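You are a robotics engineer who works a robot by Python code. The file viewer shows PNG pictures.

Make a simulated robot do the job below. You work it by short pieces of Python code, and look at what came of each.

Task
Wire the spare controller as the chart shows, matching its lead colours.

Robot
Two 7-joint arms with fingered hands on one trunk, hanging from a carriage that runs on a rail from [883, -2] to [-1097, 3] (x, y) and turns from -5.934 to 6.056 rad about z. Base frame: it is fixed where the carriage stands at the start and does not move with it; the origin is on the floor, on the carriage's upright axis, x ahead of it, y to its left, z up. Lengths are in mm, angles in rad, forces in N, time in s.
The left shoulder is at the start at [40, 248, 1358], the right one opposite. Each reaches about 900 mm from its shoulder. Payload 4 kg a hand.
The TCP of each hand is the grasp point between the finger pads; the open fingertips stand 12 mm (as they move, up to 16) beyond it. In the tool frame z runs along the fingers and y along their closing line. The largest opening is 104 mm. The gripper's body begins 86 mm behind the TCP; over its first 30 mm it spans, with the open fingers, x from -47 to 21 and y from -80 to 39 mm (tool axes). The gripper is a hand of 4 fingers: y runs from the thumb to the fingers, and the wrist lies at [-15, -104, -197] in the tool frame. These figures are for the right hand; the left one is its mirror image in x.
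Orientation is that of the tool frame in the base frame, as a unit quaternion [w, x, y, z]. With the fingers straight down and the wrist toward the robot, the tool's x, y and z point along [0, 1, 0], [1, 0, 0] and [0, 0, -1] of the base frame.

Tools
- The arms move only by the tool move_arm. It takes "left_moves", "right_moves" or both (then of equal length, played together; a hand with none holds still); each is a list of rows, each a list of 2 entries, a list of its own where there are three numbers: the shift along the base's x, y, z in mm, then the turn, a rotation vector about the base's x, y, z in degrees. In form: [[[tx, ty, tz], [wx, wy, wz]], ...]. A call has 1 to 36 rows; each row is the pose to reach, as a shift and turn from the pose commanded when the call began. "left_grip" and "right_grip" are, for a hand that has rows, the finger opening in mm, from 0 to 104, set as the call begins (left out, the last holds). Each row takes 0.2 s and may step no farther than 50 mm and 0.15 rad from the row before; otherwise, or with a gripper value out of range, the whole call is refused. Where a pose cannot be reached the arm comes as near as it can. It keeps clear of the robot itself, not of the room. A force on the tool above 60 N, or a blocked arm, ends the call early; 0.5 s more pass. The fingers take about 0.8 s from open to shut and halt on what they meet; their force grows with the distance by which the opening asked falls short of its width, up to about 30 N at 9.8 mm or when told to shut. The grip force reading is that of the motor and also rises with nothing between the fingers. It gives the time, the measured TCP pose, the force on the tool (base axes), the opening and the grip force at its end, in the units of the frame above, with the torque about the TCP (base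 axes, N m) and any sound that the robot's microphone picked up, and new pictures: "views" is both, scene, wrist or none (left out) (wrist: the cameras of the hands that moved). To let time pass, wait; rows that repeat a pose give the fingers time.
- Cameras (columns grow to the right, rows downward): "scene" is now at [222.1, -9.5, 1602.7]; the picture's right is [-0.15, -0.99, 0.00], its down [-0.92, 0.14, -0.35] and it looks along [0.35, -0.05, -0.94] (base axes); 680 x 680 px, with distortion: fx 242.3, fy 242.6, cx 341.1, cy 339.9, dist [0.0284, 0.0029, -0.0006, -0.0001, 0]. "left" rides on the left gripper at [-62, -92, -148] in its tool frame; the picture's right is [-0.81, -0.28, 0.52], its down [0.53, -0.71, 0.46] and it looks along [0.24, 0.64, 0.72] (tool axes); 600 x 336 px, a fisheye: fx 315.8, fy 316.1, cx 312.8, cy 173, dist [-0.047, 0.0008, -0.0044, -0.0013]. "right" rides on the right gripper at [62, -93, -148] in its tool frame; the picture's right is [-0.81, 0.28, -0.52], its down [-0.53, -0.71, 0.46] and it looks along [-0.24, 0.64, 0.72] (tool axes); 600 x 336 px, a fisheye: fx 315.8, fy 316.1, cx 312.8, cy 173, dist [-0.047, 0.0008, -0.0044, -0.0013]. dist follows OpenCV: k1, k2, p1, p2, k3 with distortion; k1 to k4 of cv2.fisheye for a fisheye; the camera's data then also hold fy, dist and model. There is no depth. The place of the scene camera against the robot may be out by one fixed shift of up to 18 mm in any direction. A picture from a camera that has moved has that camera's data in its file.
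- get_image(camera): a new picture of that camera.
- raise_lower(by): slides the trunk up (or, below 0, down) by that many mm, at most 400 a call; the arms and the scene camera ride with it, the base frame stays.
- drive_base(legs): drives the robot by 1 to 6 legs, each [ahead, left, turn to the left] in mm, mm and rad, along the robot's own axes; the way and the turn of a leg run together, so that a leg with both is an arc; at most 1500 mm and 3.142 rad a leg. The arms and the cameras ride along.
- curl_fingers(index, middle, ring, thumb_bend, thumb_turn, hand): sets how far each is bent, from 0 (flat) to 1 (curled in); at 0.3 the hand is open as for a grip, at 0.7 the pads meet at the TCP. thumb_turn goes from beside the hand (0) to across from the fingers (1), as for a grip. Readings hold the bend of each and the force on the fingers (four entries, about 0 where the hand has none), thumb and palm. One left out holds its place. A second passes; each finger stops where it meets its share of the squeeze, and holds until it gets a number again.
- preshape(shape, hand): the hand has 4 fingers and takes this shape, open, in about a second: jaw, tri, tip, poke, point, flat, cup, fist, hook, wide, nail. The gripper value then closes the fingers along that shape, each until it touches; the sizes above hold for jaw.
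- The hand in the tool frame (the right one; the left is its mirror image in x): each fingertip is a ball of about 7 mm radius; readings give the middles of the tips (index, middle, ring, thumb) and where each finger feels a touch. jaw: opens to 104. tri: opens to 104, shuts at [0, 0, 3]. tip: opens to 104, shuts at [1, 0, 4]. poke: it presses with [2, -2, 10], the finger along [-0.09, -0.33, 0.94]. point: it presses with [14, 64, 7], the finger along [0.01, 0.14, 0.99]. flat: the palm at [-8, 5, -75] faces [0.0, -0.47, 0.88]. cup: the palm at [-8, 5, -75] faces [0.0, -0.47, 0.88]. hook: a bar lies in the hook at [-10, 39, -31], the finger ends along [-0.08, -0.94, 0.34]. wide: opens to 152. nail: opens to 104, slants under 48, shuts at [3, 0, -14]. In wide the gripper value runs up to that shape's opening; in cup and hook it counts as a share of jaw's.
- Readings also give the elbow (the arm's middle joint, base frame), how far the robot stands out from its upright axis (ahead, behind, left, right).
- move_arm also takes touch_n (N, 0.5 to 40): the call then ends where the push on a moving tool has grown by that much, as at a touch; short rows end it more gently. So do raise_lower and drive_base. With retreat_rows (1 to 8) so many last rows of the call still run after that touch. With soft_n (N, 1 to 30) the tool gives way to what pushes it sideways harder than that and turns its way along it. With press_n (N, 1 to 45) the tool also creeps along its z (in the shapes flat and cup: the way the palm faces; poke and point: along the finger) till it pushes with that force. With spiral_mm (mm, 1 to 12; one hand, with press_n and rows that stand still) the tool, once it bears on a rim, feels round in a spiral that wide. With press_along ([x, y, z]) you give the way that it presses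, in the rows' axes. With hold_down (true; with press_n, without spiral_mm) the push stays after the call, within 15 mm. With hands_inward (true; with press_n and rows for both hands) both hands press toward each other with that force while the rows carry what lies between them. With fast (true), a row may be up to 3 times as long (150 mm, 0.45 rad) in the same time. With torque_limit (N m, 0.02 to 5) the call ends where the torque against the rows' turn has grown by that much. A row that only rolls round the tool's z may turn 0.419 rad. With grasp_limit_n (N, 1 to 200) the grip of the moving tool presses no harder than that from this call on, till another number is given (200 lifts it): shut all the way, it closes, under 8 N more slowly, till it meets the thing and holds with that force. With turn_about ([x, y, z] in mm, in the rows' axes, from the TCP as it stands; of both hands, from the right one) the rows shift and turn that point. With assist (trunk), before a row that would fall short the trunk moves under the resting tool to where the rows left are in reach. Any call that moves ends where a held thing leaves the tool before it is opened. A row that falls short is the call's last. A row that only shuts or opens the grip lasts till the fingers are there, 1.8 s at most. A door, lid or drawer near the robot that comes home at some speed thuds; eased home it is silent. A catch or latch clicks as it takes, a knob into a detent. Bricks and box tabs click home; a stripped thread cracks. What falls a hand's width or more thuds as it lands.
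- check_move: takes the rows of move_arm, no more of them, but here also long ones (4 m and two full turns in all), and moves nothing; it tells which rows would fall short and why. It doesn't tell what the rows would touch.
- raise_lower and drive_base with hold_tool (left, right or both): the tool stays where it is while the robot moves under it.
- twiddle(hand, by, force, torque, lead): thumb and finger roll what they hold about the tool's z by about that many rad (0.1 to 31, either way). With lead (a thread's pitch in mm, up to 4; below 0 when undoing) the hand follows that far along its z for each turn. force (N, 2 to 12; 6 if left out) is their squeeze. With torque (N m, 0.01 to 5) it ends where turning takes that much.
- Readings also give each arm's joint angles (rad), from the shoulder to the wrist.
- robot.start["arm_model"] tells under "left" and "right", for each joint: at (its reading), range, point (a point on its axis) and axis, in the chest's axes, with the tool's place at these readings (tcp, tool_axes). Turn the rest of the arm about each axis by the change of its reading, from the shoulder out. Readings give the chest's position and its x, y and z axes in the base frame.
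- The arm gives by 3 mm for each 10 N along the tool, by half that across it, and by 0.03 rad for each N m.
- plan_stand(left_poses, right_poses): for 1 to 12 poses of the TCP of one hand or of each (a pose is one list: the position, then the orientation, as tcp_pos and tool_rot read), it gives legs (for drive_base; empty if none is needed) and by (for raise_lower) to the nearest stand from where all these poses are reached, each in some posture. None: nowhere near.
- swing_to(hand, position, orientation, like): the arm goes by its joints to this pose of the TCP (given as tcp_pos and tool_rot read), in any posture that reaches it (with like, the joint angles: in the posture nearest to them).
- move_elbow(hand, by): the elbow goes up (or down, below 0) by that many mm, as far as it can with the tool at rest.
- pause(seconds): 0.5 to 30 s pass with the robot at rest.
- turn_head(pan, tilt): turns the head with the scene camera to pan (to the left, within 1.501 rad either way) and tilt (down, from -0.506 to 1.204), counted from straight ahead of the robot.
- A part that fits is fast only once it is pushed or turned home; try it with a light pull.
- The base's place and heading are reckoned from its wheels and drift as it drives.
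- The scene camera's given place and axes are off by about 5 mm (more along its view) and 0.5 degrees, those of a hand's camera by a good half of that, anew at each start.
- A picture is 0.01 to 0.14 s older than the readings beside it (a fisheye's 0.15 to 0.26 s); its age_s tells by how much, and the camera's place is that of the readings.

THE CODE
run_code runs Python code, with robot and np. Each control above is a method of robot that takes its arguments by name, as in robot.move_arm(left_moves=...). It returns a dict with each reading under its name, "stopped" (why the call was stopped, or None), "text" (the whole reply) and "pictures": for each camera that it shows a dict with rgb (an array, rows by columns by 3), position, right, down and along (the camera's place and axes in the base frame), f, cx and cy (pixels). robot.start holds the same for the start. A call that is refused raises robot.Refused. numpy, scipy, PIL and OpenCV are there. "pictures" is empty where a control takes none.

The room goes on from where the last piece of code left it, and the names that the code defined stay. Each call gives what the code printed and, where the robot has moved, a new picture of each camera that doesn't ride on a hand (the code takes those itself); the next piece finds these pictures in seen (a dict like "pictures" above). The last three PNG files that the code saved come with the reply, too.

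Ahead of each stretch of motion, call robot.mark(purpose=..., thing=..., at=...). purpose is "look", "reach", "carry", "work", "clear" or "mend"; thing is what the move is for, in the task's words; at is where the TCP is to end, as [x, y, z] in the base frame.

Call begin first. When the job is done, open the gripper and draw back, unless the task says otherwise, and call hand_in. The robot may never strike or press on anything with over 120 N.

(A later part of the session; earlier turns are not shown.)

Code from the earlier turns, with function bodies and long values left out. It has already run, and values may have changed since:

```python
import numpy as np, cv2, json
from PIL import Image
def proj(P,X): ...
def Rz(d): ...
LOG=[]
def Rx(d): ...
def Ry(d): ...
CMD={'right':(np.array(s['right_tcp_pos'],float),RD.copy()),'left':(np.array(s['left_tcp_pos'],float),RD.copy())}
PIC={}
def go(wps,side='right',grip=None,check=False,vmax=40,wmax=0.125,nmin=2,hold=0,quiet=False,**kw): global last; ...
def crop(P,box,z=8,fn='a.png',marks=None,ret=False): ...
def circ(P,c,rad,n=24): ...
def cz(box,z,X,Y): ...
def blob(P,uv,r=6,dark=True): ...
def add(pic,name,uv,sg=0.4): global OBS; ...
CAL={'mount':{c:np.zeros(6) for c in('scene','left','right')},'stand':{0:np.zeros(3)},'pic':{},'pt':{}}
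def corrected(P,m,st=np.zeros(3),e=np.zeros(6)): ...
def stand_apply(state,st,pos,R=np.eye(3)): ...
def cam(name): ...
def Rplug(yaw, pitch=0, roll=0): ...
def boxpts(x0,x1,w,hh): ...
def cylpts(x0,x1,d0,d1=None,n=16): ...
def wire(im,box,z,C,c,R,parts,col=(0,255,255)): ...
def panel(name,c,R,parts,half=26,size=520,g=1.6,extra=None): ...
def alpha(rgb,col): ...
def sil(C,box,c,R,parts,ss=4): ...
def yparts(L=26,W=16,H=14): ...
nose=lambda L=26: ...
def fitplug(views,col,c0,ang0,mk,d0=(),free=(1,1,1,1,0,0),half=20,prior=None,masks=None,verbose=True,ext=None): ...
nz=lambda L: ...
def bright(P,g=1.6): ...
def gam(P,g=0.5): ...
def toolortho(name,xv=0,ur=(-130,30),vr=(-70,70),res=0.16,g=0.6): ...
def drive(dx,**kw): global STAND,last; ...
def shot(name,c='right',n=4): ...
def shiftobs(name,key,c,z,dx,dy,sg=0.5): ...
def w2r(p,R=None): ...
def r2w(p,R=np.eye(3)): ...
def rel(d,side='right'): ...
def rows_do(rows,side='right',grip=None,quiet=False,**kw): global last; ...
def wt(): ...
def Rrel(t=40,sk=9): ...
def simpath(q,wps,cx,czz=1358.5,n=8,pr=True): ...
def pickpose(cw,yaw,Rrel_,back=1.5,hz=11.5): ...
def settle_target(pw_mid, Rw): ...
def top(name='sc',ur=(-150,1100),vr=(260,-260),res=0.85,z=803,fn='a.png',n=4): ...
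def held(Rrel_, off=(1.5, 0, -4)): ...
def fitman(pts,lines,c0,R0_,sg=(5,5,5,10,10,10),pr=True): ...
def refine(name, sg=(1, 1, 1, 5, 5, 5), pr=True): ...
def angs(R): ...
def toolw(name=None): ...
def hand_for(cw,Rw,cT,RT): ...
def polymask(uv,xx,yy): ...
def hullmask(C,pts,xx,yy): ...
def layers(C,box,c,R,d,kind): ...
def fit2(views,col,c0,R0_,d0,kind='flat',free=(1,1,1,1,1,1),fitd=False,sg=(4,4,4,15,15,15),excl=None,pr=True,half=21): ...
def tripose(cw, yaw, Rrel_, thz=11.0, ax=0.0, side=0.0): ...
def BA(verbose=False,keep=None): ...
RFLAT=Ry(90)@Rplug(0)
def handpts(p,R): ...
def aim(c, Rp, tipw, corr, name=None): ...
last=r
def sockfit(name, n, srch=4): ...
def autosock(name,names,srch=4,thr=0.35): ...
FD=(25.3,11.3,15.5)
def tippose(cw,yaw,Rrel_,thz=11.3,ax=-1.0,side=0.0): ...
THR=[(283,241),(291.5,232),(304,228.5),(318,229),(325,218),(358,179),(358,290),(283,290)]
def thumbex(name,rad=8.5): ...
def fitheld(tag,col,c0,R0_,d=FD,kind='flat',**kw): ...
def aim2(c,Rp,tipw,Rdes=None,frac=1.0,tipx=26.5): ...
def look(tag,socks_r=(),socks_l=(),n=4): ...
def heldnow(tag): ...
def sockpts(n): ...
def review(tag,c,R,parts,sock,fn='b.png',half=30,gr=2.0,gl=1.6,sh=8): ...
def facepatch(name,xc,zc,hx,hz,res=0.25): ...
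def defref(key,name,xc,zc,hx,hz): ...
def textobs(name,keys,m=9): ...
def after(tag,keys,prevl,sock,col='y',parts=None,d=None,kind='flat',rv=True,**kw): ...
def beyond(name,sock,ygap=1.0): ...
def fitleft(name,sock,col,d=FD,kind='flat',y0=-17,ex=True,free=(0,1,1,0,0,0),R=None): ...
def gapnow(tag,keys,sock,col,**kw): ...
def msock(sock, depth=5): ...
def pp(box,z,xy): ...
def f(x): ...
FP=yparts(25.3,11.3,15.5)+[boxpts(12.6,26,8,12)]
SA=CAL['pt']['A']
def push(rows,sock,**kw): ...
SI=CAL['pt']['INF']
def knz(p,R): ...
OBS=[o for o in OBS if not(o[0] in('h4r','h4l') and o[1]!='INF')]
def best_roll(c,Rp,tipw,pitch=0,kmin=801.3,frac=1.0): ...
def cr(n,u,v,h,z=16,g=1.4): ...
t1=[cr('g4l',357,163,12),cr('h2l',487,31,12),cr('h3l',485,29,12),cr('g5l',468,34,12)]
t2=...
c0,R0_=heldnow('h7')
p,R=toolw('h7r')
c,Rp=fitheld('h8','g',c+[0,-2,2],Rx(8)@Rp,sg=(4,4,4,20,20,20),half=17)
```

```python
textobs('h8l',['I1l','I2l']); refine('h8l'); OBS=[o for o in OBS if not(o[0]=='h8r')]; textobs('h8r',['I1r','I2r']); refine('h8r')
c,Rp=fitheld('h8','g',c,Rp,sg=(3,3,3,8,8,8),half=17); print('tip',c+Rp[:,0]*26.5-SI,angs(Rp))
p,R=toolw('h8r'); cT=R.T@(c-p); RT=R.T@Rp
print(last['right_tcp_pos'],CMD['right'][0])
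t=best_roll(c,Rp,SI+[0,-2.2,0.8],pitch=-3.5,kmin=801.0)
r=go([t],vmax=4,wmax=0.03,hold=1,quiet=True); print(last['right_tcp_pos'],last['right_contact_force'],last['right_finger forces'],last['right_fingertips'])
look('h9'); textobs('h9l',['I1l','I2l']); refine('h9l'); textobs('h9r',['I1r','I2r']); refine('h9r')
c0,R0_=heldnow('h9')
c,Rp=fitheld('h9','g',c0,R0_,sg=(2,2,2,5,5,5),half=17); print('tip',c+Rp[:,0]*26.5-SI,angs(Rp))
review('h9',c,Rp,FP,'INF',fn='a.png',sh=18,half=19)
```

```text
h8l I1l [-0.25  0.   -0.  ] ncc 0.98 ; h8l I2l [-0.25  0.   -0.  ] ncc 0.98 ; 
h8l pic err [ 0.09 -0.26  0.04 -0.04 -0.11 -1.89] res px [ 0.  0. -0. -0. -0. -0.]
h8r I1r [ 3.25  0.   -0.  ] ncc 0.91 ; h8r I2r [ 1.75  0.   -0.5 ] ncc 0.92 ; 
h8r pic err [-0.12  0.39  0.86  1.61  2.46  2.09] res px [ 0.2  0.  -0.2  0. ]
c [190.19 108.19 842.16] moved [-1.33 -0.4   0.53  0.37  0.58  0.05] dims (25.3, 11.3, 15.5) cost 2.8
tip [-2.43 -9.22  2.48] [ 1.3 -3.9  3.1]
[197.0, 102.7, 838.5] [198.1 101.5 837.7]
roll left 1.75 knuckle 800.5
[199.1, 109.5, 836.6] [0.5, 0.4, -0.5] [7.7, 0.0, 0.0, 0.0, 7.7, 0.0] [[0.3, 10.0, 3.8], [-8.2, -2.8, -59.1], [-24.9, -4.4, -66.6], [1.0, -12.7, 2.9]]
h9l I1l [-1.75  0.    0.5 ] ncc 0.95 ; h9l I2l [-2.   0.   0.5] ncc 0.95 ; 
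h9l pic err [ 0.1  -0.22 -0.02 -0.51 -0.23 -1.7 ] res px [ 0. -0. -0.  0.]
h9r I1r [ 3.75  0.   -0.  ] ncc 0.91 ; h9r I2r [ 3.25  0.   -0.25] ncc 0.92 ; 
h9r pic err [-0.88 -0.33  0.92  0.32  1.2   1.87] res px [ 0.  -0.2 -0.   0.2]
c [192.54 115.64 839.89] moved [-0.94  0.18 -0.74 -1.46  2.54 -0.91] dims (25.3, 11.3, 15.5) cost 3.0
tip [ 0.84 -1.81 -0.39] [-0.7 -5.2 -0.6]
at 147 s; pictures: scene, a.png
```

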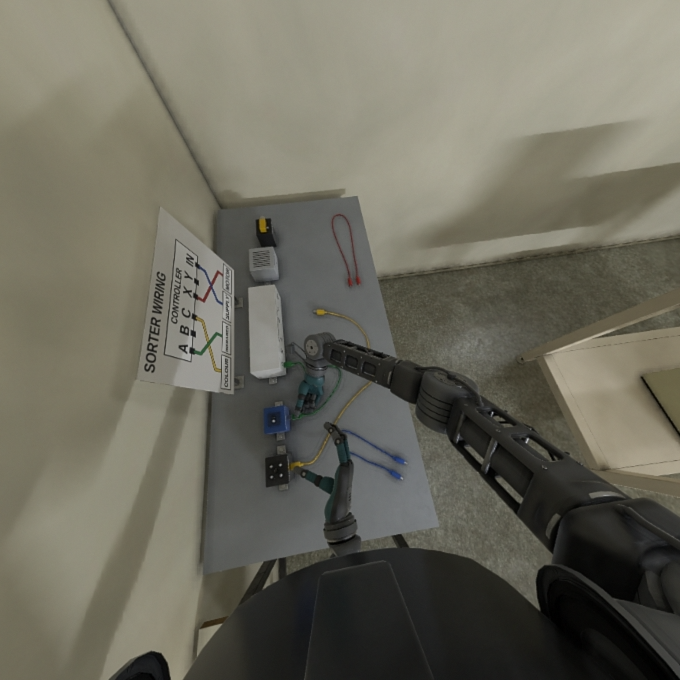

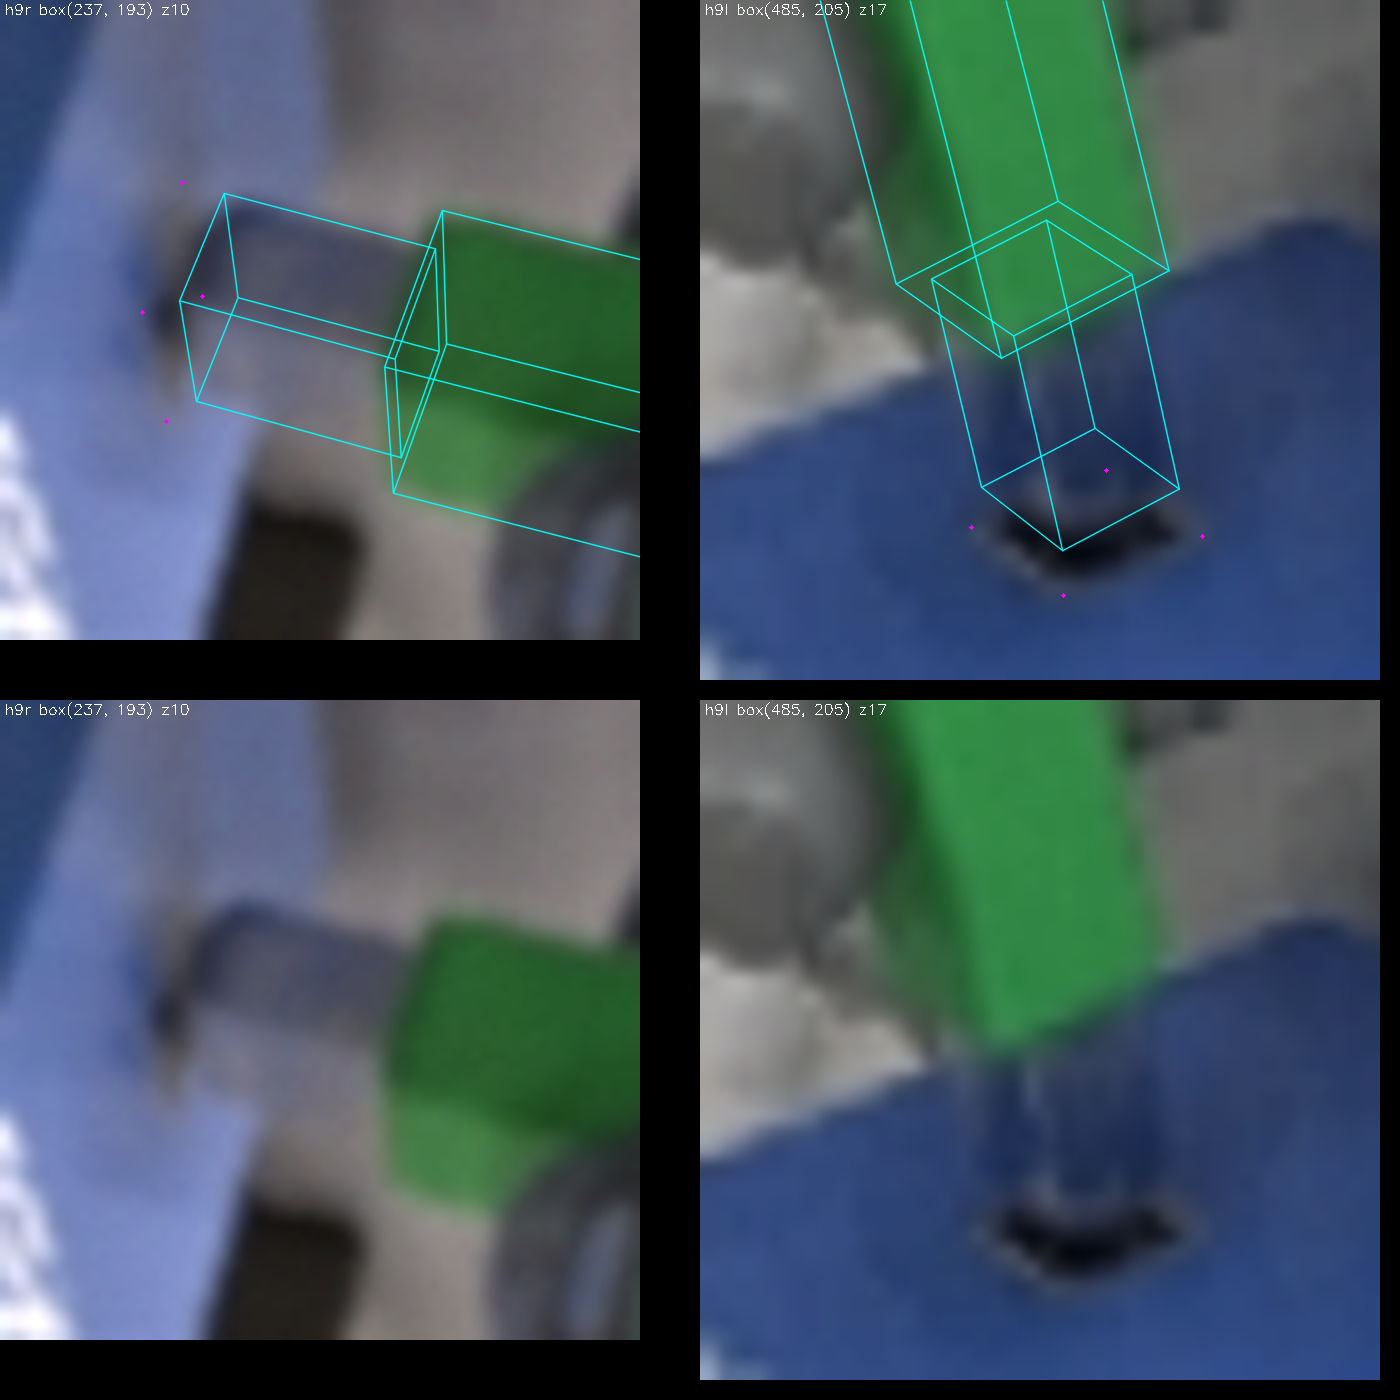

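```python
robot.mark(purpose='work',thing='green lead, push plug into INFRARED',at=[197,124,837])
push([(-0.8,0.3,0.7),(-0.8,1.3,0.7),(-0.8,2.6,0.7),(-0.8,4,0.6),(-0.8,5.5,0.5),(-0.8,7,0.3)],'INF',touch_n=2)
look('h10'); textobs('h10l',['I1l','I2l']); refine('h10l',pr=False); textobs('h10r',['I1r','I2r']); refine('h10r',pr=False)
c0,R0_=heldnow('h10')
c,Rp=fitheld('h10','g',c0,R0_,sg=(2,2,2,8,8,8),half=17); print('tip',c+Rp[:,0]*26.5-SI,angs(Rp))
review('h10',c,Rp,FP,'INF',fn='a.png',sh=15,half=19)
```

```text
stopped stopped in row 6 (right hand): the force on the tool changed by as much as was asked; the commanded pose now lies on the row's line, as far along as the tool got | heard None | tcp [198.5, 116.2, 837.1] cmd [198.5 116.2 837.1] F [0.0, -1.3, 0.4] None fing [7.1, 0.0, 0.0, 0.0, 7.3, 0.0] [0.3, 10.0, 3.8] [0.2, -14.0, 2.4]
F on plug [-0.   1.3 -0.4] M about nose [-6. 33.  0.]
h10l I1l [-1.75  0.    0.25] ncc 0.98 ; h10l I2l [-1.75  0.    0.25] ncc 0.97 ; 
h10r I1r [ 5.5  0.  -0. ] ncc 0.88 ; h10r I2r [ 4.25  0.   -0.25] ncc 0.89 ; 
c [192.2  119.73 840.3 ] moved [-0.95 -0.12 -0.11 -0.21  2.87  1.19] dims (25.3, 11.3, 15.5) cost 3.6
tip [-0.51  2.32  0.61] [ 1.5 -4.  -1.1]
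at 149 s; pictures: scene, a.png
```

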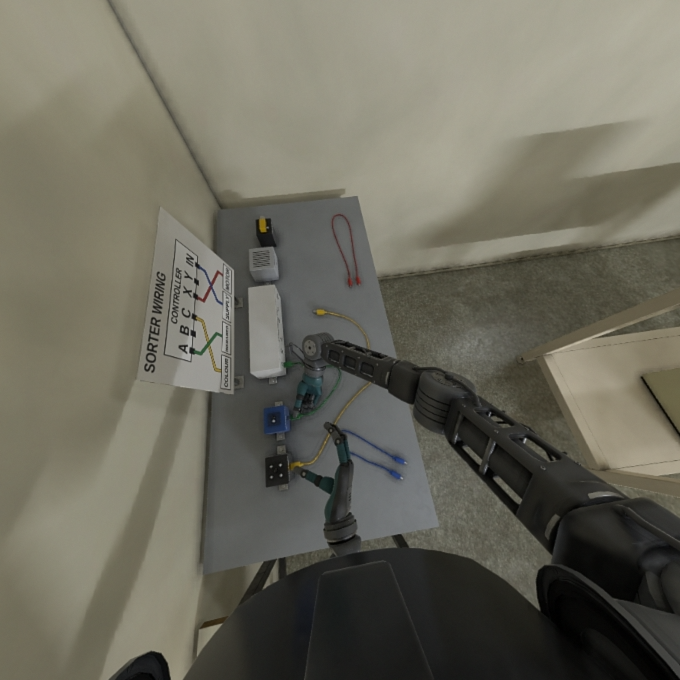

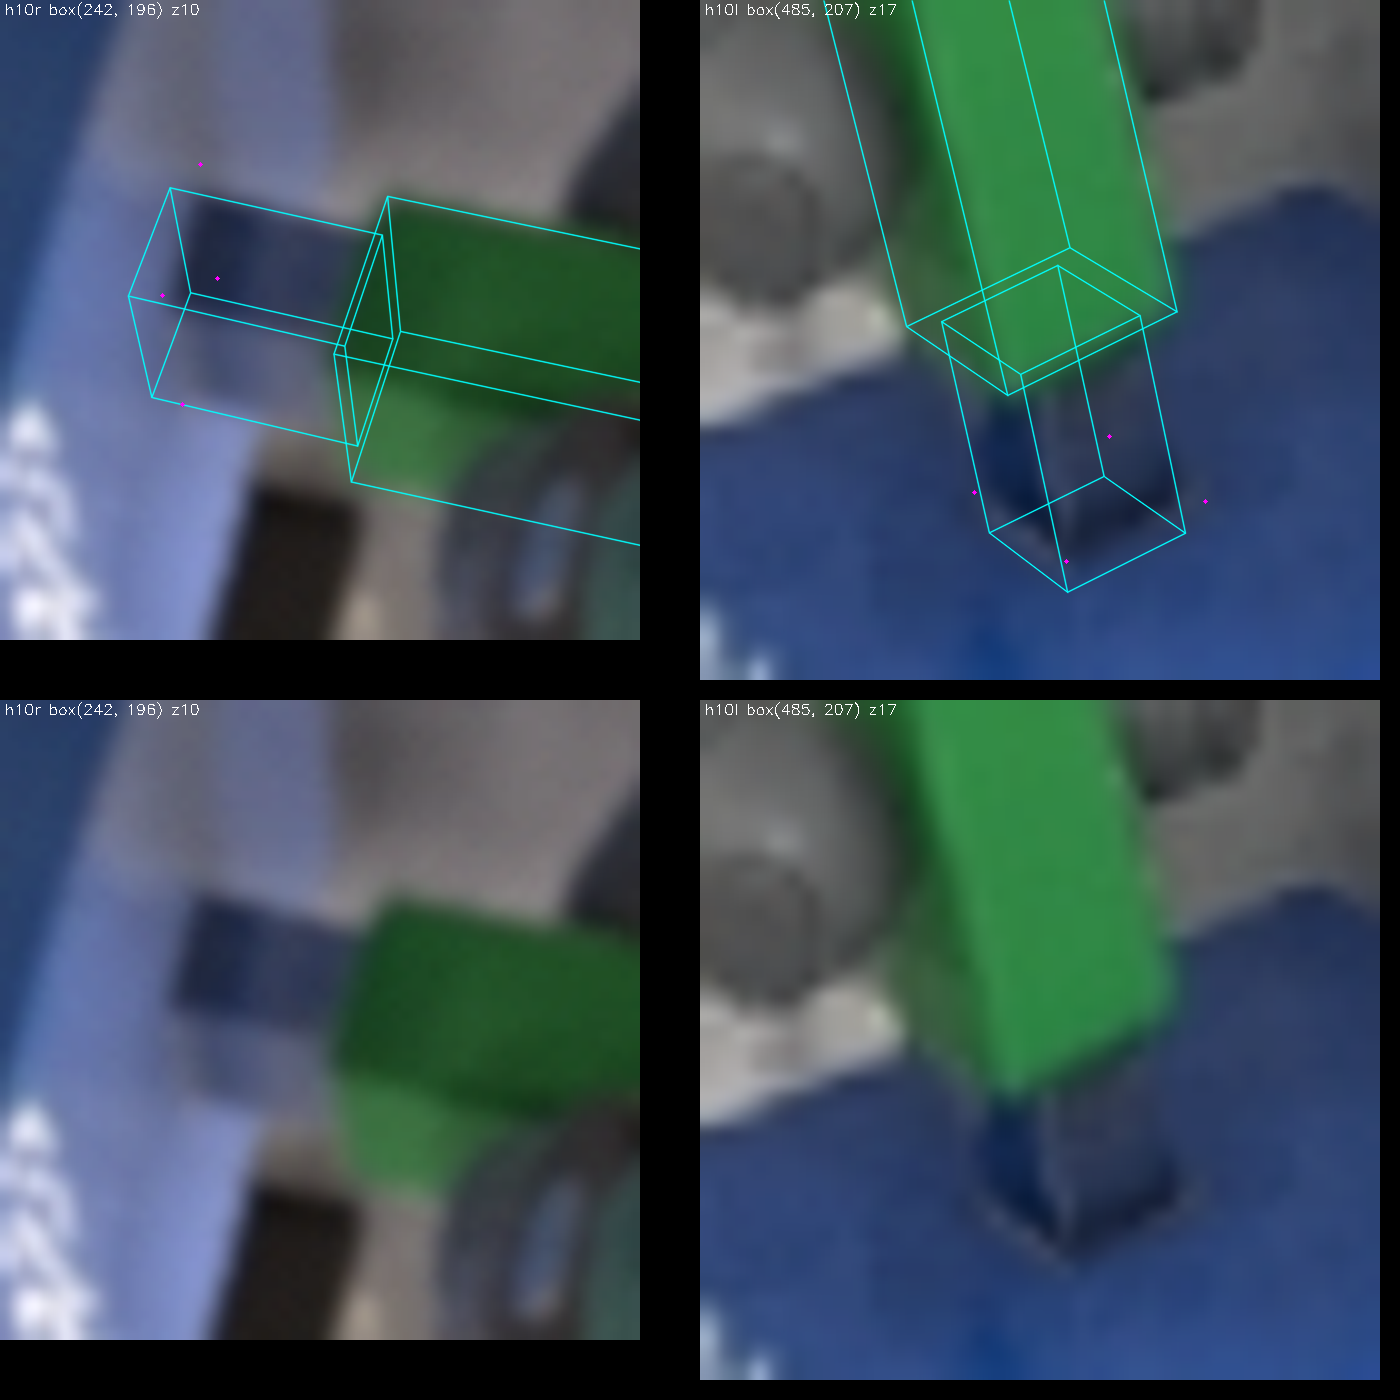

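```python
def push2(rows,sock,**kw):
    r=rows_do([[a[:3],a[3:]] for a in rows],quiet=True,**kw)
    print('stopped',bool(last['stopped']),'| heard',last.get('heard'),'| tcp',last['right_tcp_pos'],'cmd',CMD['right'][0],'F',last['right_contact_force'],last.get('right_mean force'),'fing',last['right_finger forces'],last['right_fingertips'][0],last['right_fingertips'][3]); msock(sock); return r
push2([(0,0.8,-0.7,0,-0.7,0),(0,2,-1.3,0,-1.4,0),(0,3.5,-1.6,0,-1.6,0),(0,5,-1.7,0,-1.6,0),(0,6.5,-1.7,0,-1.6,0)],'INF',touch_n=3.5)
c,Rp=gapnow('h11',['I1l','I2l'],'INF','g',y0=-20)
textobs('h11r',['I1r','I2r']); refine('h11r',pr=False)
Image.fromarray(np.hstack([panel('h11r',SI+[0,-10,0],Rp,None,half=22,size=700,g=1.6),panel('h11l',SI+[0,-10,0],Rp,None,half=22,size=700,g=1.6)])).save('a.png')
```

```text
stopped True | heard None | tcp [200.0, 117.2, 835.8] cmd [200.  117.2 835.8] F [0.2, -1.8, 0.7] None fing [7.1, 0.1, 0.0, 0.0, 7.8, 0.1] [0.3, 10.0, 3.8] [0.6, -13.3, 3.5]
F on plug [-0.2  1.8 -0.7] M about nose [-4. 27. -9.]
h11l I1l [-1.25  0.   -0.  ] ncc 0.96 ; h11l I2l [-1.25  0.   -0.  ] ncc 0.91 ; 
h11l centre-socket [  0.   -22.57   0.56] [ 0.  -0.6 -1. ] gap 9.6
h11r I1r [ 2.25  0.   -1.5 ] ncc 0.88 ; h11r I2r [ 1.25  0.   -1.5 ] ncc 0.87 ;
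at 151 s; pictures: scene, a.png
```

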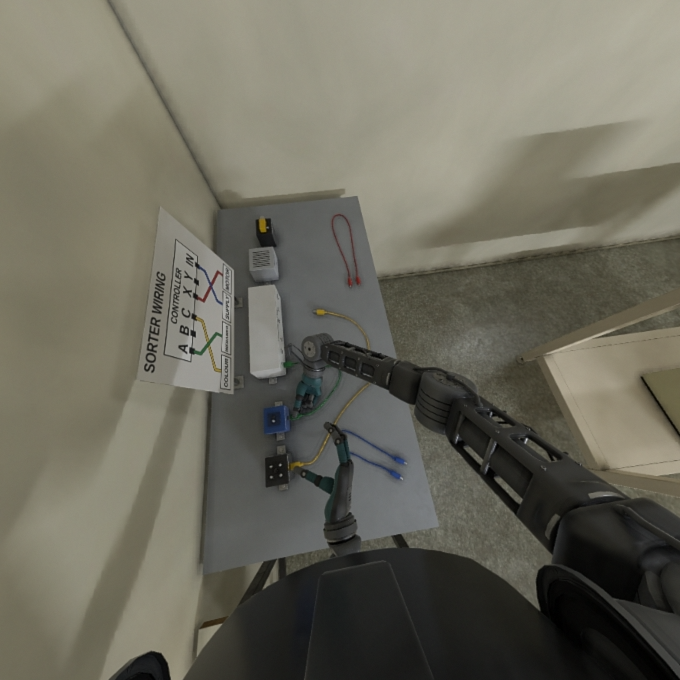

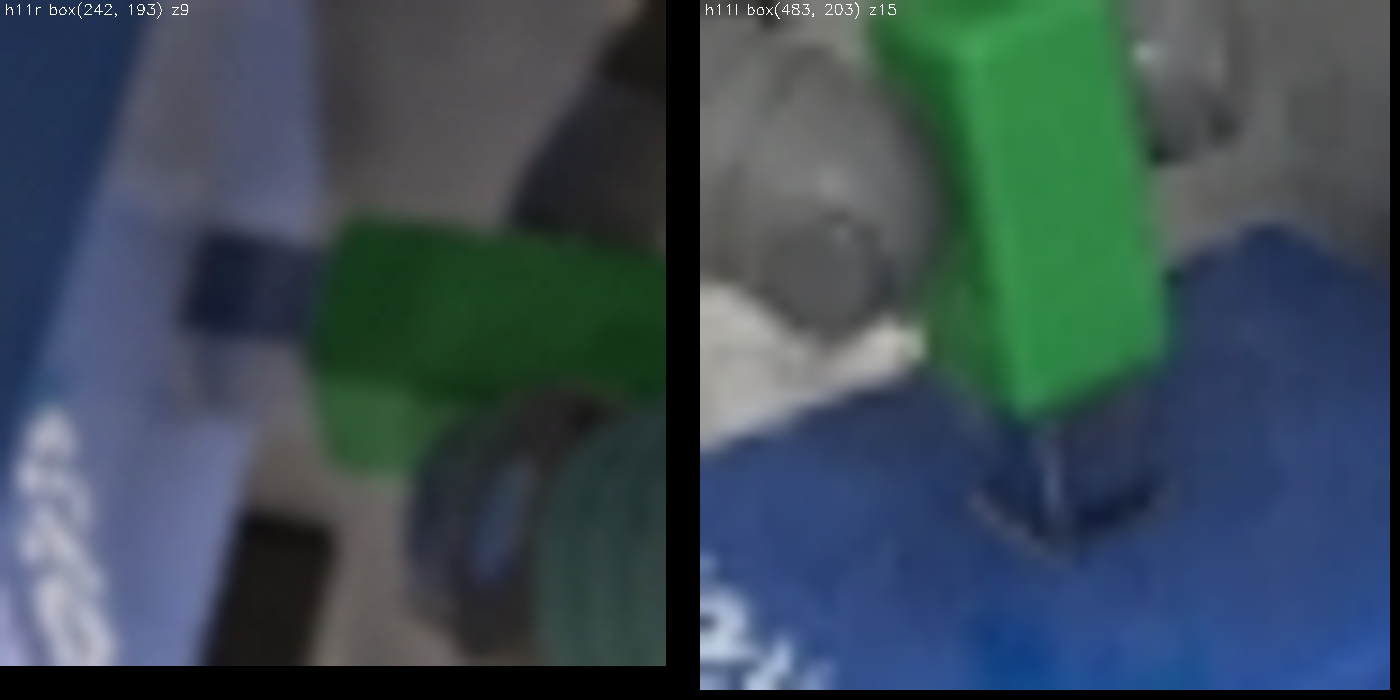

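```python
def fit_in(tag,sock,col,y0,d=FD,kind='flat',R0_=None,tipx=26.5):
    Xs=CAL['pt'][sock]; R0_=RFLAT if R0_ is None else R0_
    c,R,_=fit2([tag+'r',tag+'l'],col,Xs+[0,y0,0],R0_,d,kind,sg=(3,8,3,8,8,8),half=17,excl={tag+'r':[THR,beyond(tag+'r',sock,4)],tag+'l':[thumbex(tag+'l'),beyond(tag+'l',sock,4)]},pr=False)
    m=c+R[:,0]*((Xs[1]-c[1])/R[1,0]); print(tag,'centre',c-Xs,'axis at mouth',(m-Xs)[[0,2]],'yaw,pitch,roll',angs(R),'gap',round(-(c-Xs)[1]-d[0]/2-0.35,1)); return c,R
c,Rp=fit_in('h11','INF','g',-22.5); fit_in('h10','INF','g',-24); fit_in('g9','A','g',-19.5); fit_in('g11','A','g',-13)
review('h11',c,Rp,FP,'INF',fn='a.png',sh=8,half=24)
```

```text
h11 centre [  0.41 -22.59   0.36] axis at mouth [-0.65  0.55] yaw,pitch,roll [ 2.7  0.5 -0.2] gap 9.6
h10 centre [  0.14 -24.09   2.42] axis at mouth [-0.36  0.86] yaw,pitch,roll [ 1.2 -3.7 -1.1] gap 11.1
g9 centre [ -0.88 -19.53  -0.67] axis at mouth [-1.07 -0.64] yaw,pitch,roll [0.6 0.1 2.3] gap 6.5
g11 centre [ -0.8  -13.43   0.71] axis at mouth [-0.71  0.33] yaw,pitch,roll [-0.4 -1.6  1.5] gap 0.4
at 151 s; pictures: a.png
```

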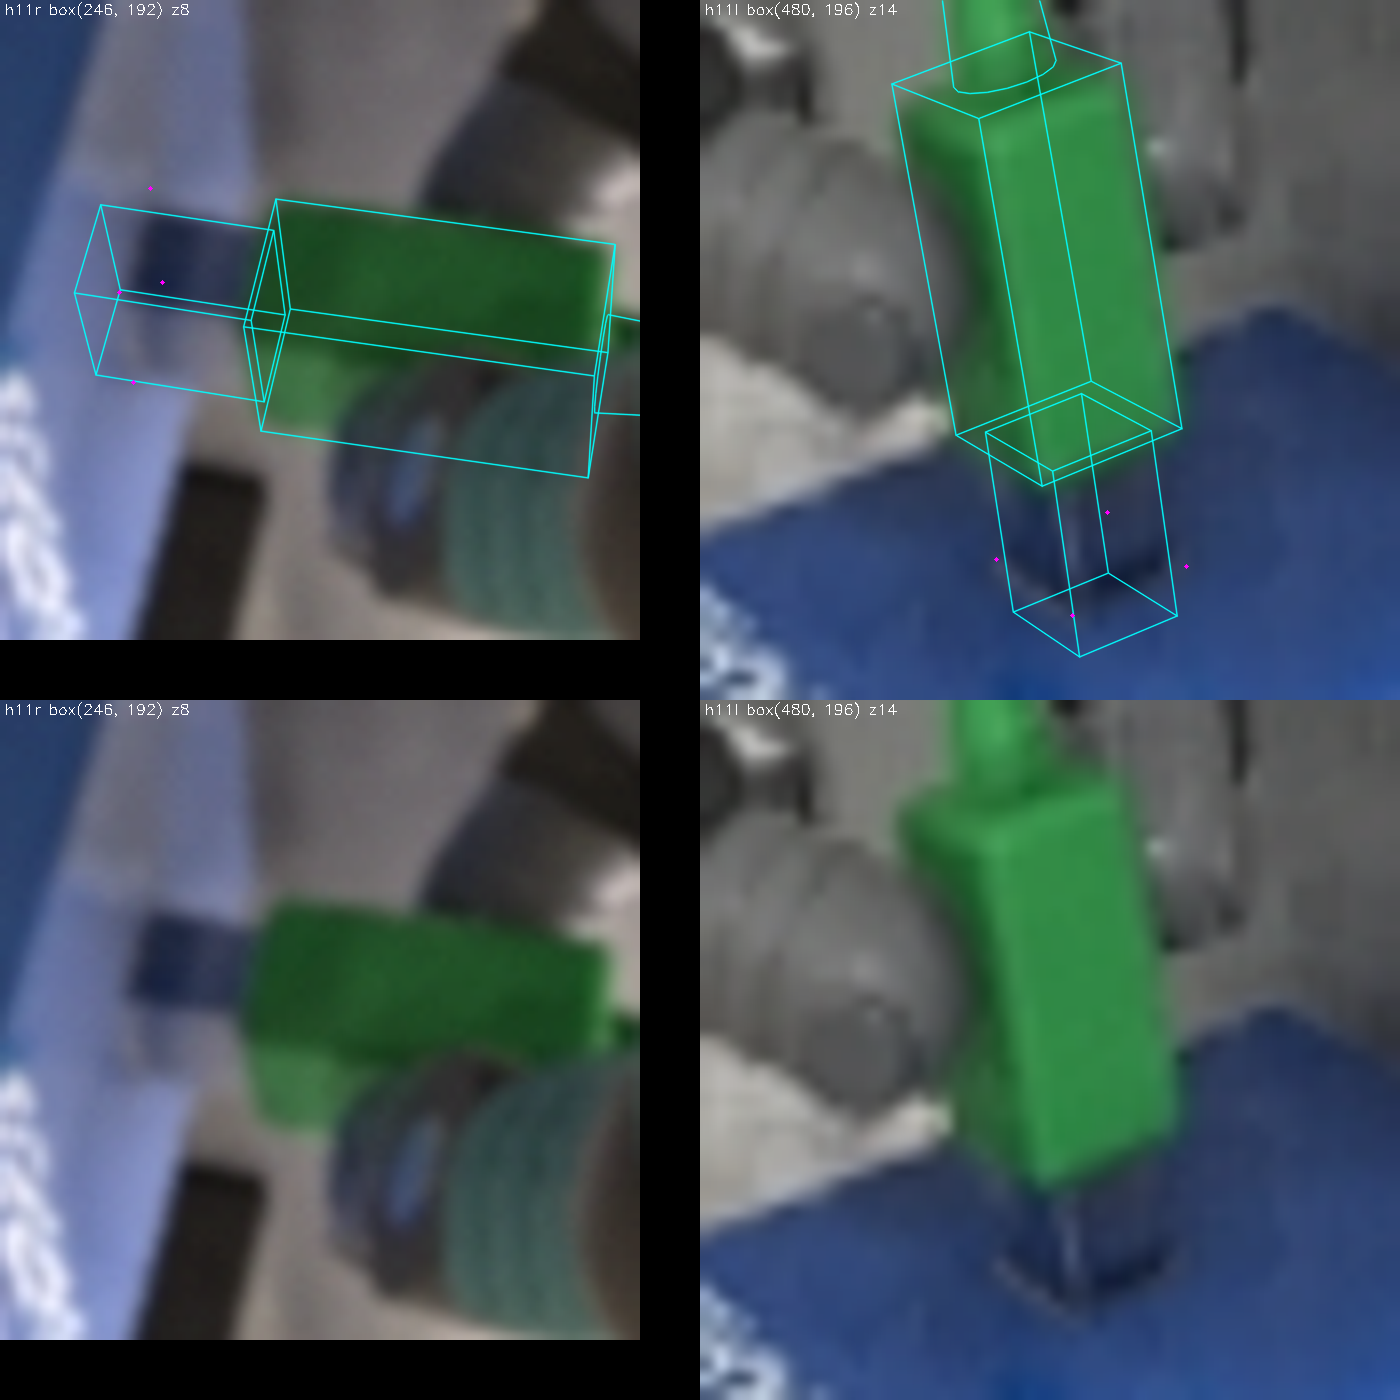

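```python
push([(-1.2,-0.5,0),(-1.5,0,0),(-1.5,1.5,0),(-1.6,3.5,0.1),(-1.7,5.5,0.4),(-1.7,5.5,0.4)],'INF',grip=2.9)
look('h12'); textobs('h12l',['I1l','I2l']); refine('h12l',pr=False); textobs('h12r',['I1r','I2r']); refine('h12r',pr=False)
c,Rp=fit_in('h12','INF','g',-19)
Image.fromarray(np.hstack([panel('h12r',SI+[0,-10,0],Rp,None,half=22,size=700,g=1.6),panel('h12l',SI+[0,-10,0],Rp,None,half=22,size=700,g=1.6)])).save('a.png')
```

```text
stopped None | heard None | tcp [197.1, 122.5, 834.9] cmd [198.3 122.7 836.2] F [1.8, -4.1, 0.1] None fing [16.9, 0.0, 0.1, 0.0, 17.1, 0.0] [4.3, 9.4, 4.4] [0.1, -12.4, 1.7]
F on plug [-1.8  4.1 -0.1] M about nose [  5.  -4. -50.]
h12l I1l [-1.25  0.   -0.25] ncc 0.76 ; h12l I2l [-9.    0.    0.25] ncc 0.66 REJ; 
h12r I1r [9.   0.   3.25] ncc 0.78 REJ; h12r I2r [6.  0.  3.5] ncc 0.78 ; 
h12 centre [ -0.45 -18.9    0.57] axis at mouth [-0.89  0.39] yaw,pitch,roll [ 1.3 -0.5 -1.8] gap 5.9
at 153 s; pictures: scene, a.png
```

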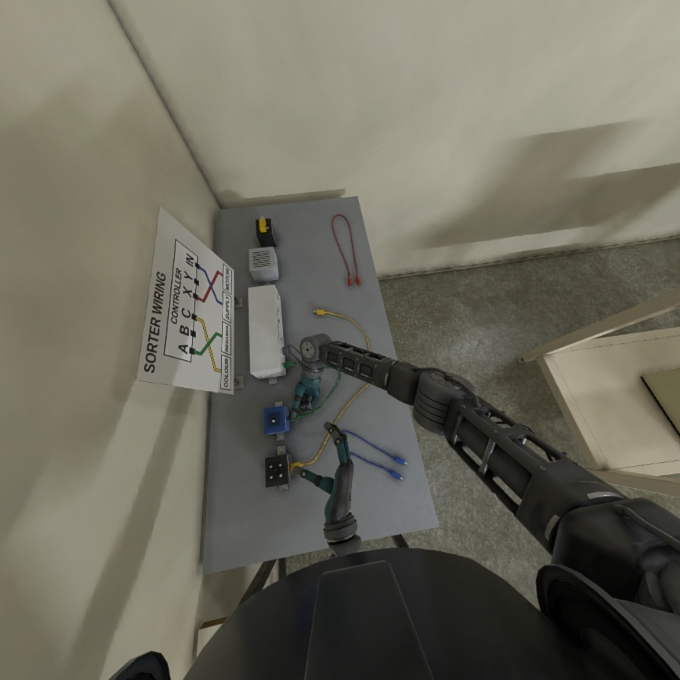

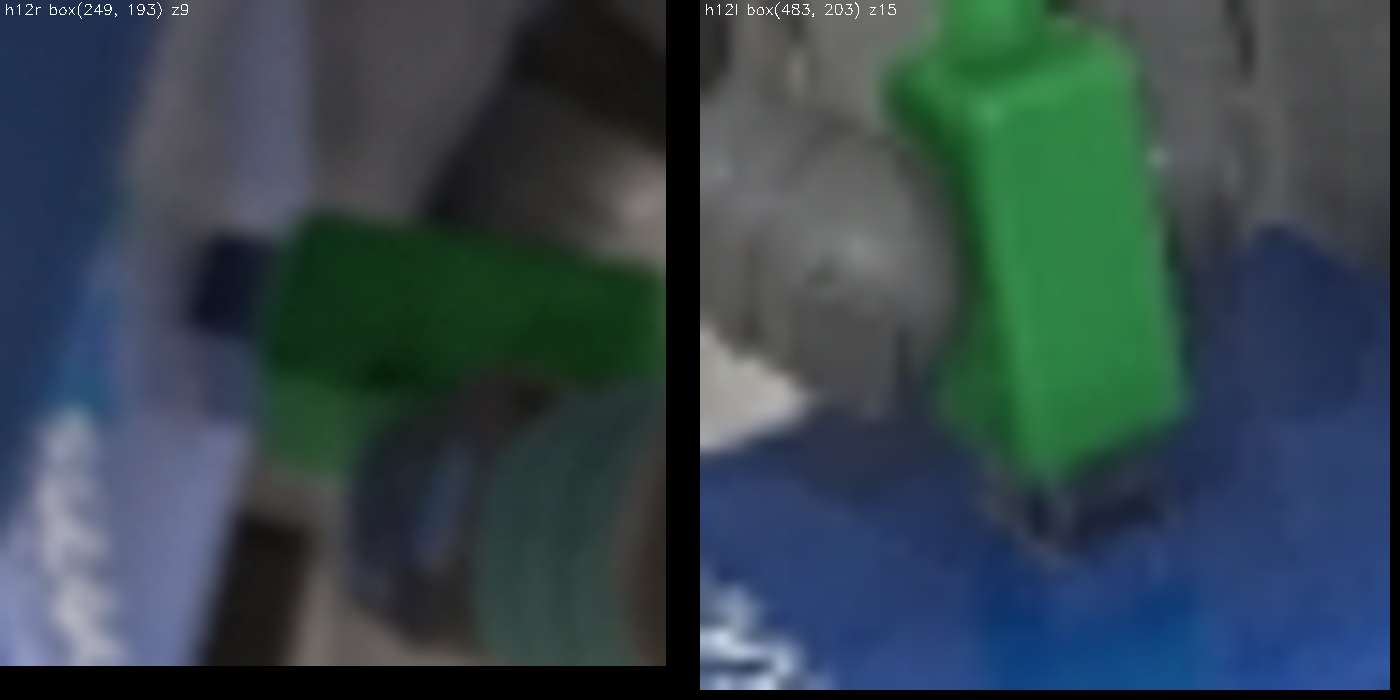

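```python
push([(0.7,2.5,0.4),(0.9,5.5,1.1),(0.9,8.5,1.8),(0.9,11.5,2.5),(0.9,14,3.1),(0.9,14,3.1),(0.9,14,3.1)],'INF')
look('h13'); textobs('h13l',['I1l','I2l']); refine('h13l',pr=False)
c,Rp=fitleft('h13l','INF','g',y0=-14,free=(0,1,1,1,1,0))
Image.fromarray(np.hstack([panel('h13r',SI+[0,-10,0],Rp,None,half=22,size=700,g=1.9),panel('h13l',SI+[0,-10,0],Rp,None,half=22,size=700,g=1.9)])).save('a.png')
```

```text
stopped None | heard None | tcp [201.0, 130.4, 837.6] cmd [199.2 136.7 839.3] F [2.3, -11.9, -2.7] [2.68, -11.75, -2.16] fing [16.1, 0.1, 0.0, 0.0, 13.0, 0.0] [1.3, 10.5, 4.1] [2.4, -11.8, 2.5]
F on plug [-2.68 11.75  2.16] M about nose [-56.  48.  24.]
h13l I1l [0.  0.  1.5] ncc 0.92 ; h13l I2l [-1.  0.  2.] ncc 0.83 ; 
h13l centre-socket [  0.   -15.81   0.84] [ 0.1 -3.3 -2.8] gap 2.8
at 155 s; pictures: scene, a.png
```

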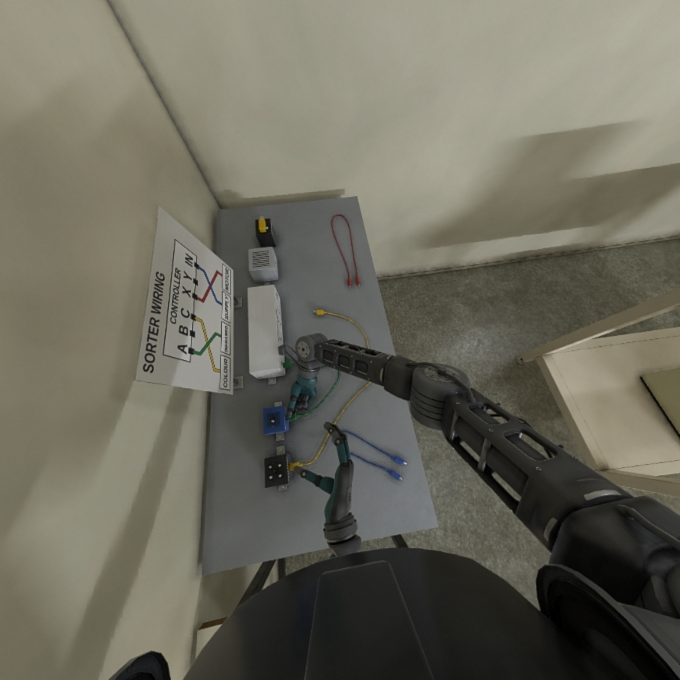

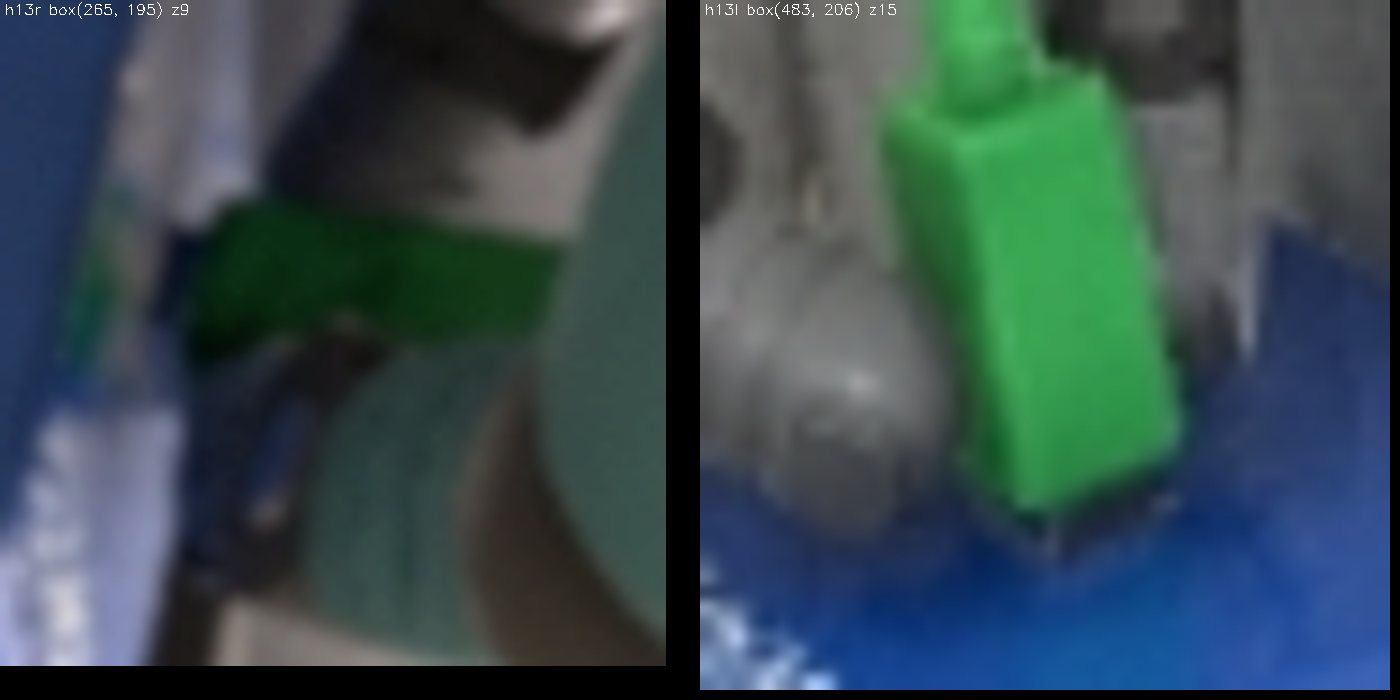

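```python
robot.mark(purpose='mend',thing='green lead, grip plug anew at its rear',at=[196,119.5,835.5])
push([(0.5,-4,-1.6),(0.8,-7.5,-3.2)],'INF')
p0,R0c=CMD['right']
r=go([(np.array([197.5,126,835.6]),R0c),(np.array([195.8,119,835.6]),R0c)],grip=13,vmax=4,quiet=True,hold=1)
print(last['right_tcp_pos'],last['right_contact_force'],last['right_finger forces'],last['right_fingertips'])
look('h14'); textobs('h14l',['I1l','I2l']); refine('h14l',pr=False); textobs('h14r',['I1r','I2r']); refine('h14r',pr=False)
c,Rp=fit_in('h14','INF','g',-16)
p,R=toolw('h14r'); T=np.array(last['right_fingertips'])@R.T+p; print('pads rel. plug centre',T[0]-c,T[3]-c)
Image.fromarray(np.hstack([panel('h14r',SI+[0,-15,0],Rp,None,half=26,size=700,g=1.9),panel('h14l',SI+[0,-15,0],Rp,None,half=26,size=700,g=1.9)])).save('a.png')
```

```text
stopped None | heard None | tcp [199.5, 129.8, 835.3] cmd [200.  129.2 836.1] F [1.1, -3.2, 0.4] None fing [16.5, 0.1, 0.0, 0.0, 17.3, 0.0] [0.7, 9.6, 4.1] [3.1, -13.2, 3.5]
F on plug [-1.1  3.2 -0.4] M about nose [-74.  86.   8.]
[193.4, 119.5, 836.1] [-1.5, 0.0, -0.3] [0.3, 0.0, 0.0, 0.0, 0.3, 0.0] [[0.7, 12.2, 3.7], [-8.2, -2.8, -59.1], [-24.9, -4.4, -66.6], [2.8, -14.6, 2.6]]
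h14l I1l [1.75 0.   0.25] ncc 0.93 ; h14l I2l [1.75 0.   0.25] ncc 0.95 ; 
h14r I1r [4.5  0.   1.25] ncc 0.88 ; h14r I2r [3.5  0.   1.25] ncc 0.84 ; 
h14 centre [ -1.19 -16.42   1.11] axis at mouth [-1.65  0.79] yaw,pitch,roll [ 1.6 -1.1 -0.8] gap 3.4
pads rel. plug centre [ -2.69  -5.09 -15.35] [-0.96 -0.5  11.1 ]
at 157 s; pictures: scene, a.png
```

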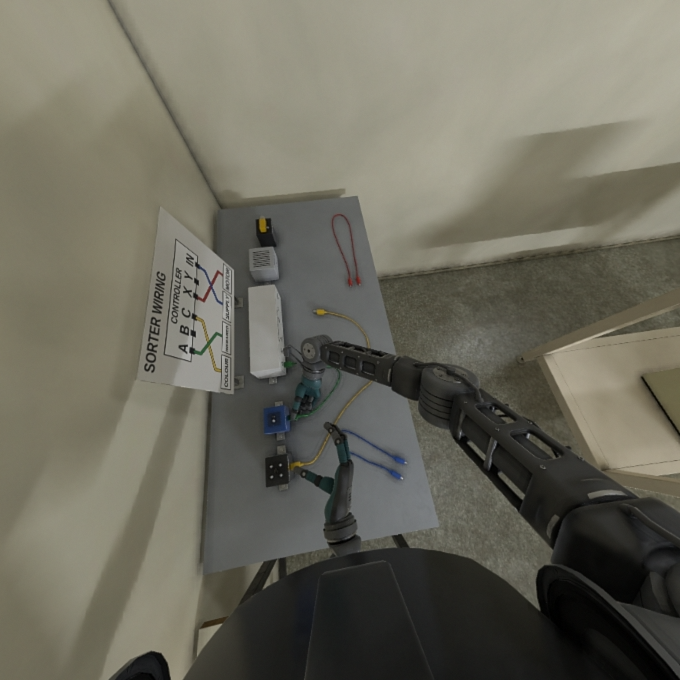

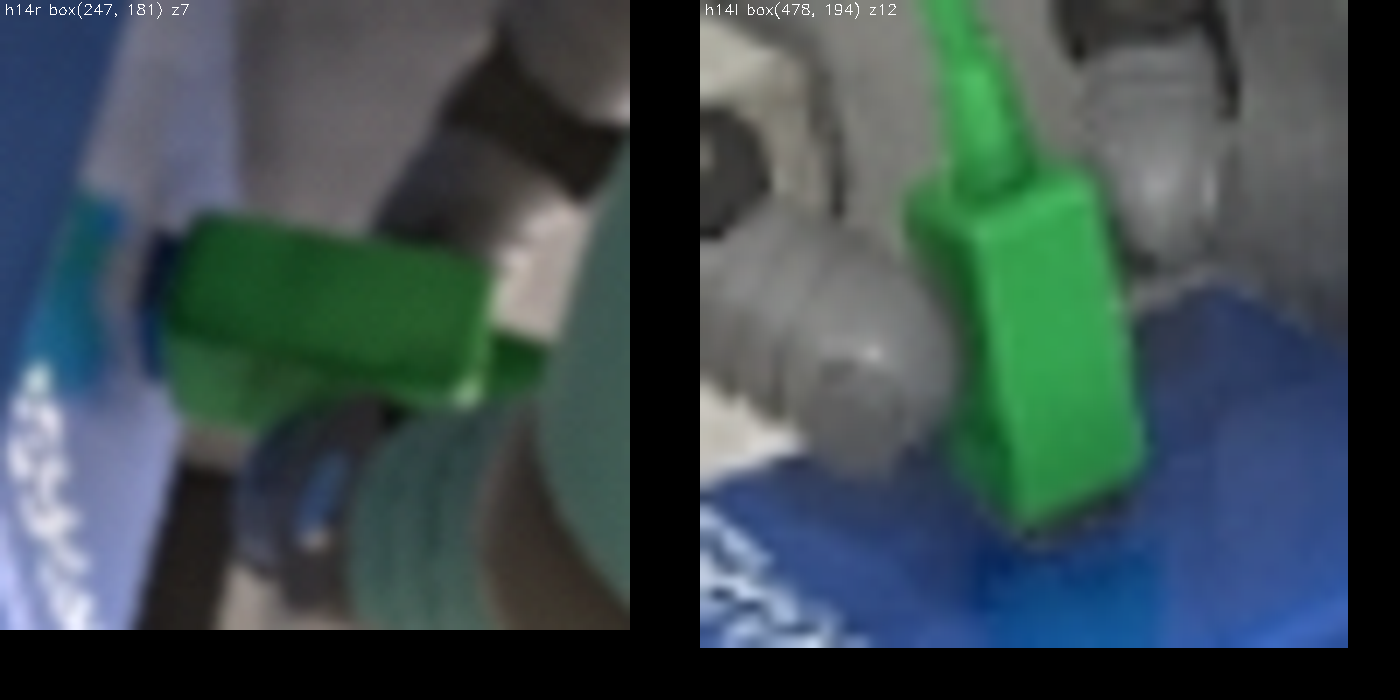

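```python
robot.mark(purpose='work',thing='green lead, push plug into INFRARED',at=[195,123,836])
push([(0.5,-0.7,0),(0.5,-0.7,0),(0.5,-0.7,0)],'INF',grip=0.15)
push([(0,2.5,0.2),(0,5.5,0.6),(0,8.5,1.1),(0,11,1.5),(0,13,1.8),(0,13,1.8),(0,13,1.8)],'INF')
look('h15'); textobs('h15l',['I1l','I2l']); refine('h15l',pr=False)
c,Rp=fitleft('h15l','INF','g',y0=-14,free=(0,1,1,1,1,0))
Image.fromarray(np.hstack([panel('h15r',SI+[0,-10,0],Rp,None,half=22,size=700,g=1.9),panel('h15l',SI+[0,-10,0],Rp,None,half=22,size=700,g=1.9)])).save('a.png')
```

```text
stopped None | heard None | tcp [194.0, 118.8, 834.5] cmd [196.3 118.3 835.6] F [0.2, 3.1, 1.2] [0.2, 1.74, 1.18] fing [24.8, 0.0, 0.0, 0.0, 26.3, 0.0] [1.2, 9.5, 3.2] [1.3, -12.1, 1.9]
F on plug [-0.2  -1.74 -1.18] M about nose [-21.  25. -32.]
stopped None | heard None | tcp [194.9, 122.8, 835.3] cmd [196.3 131.3 837.4] F [-0.4, -13.2, 2.5] [-1.54, -12.18, 2.43] fing [26.9, 0.0, 0.0, 0.0, 27.6, 0.0] [1.2, 10.8, 3.2] [-1.4, -11.1, 2.2]
F on plug [ 1.54 12.18 -2.43] M about nose [134. -44.  72.]
h15l I1l [ 2.75  0.   -0.75] ncc 0.75 ; h15l I2l [ 3.75  0.   -1.  ] ncc 0.86 ; 
h15l centre-socket [  0.   -15.67  -0.51] [-0.   1.1 -1.3] gap 2.7
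at 159 s; pictures: scene, a.png
```

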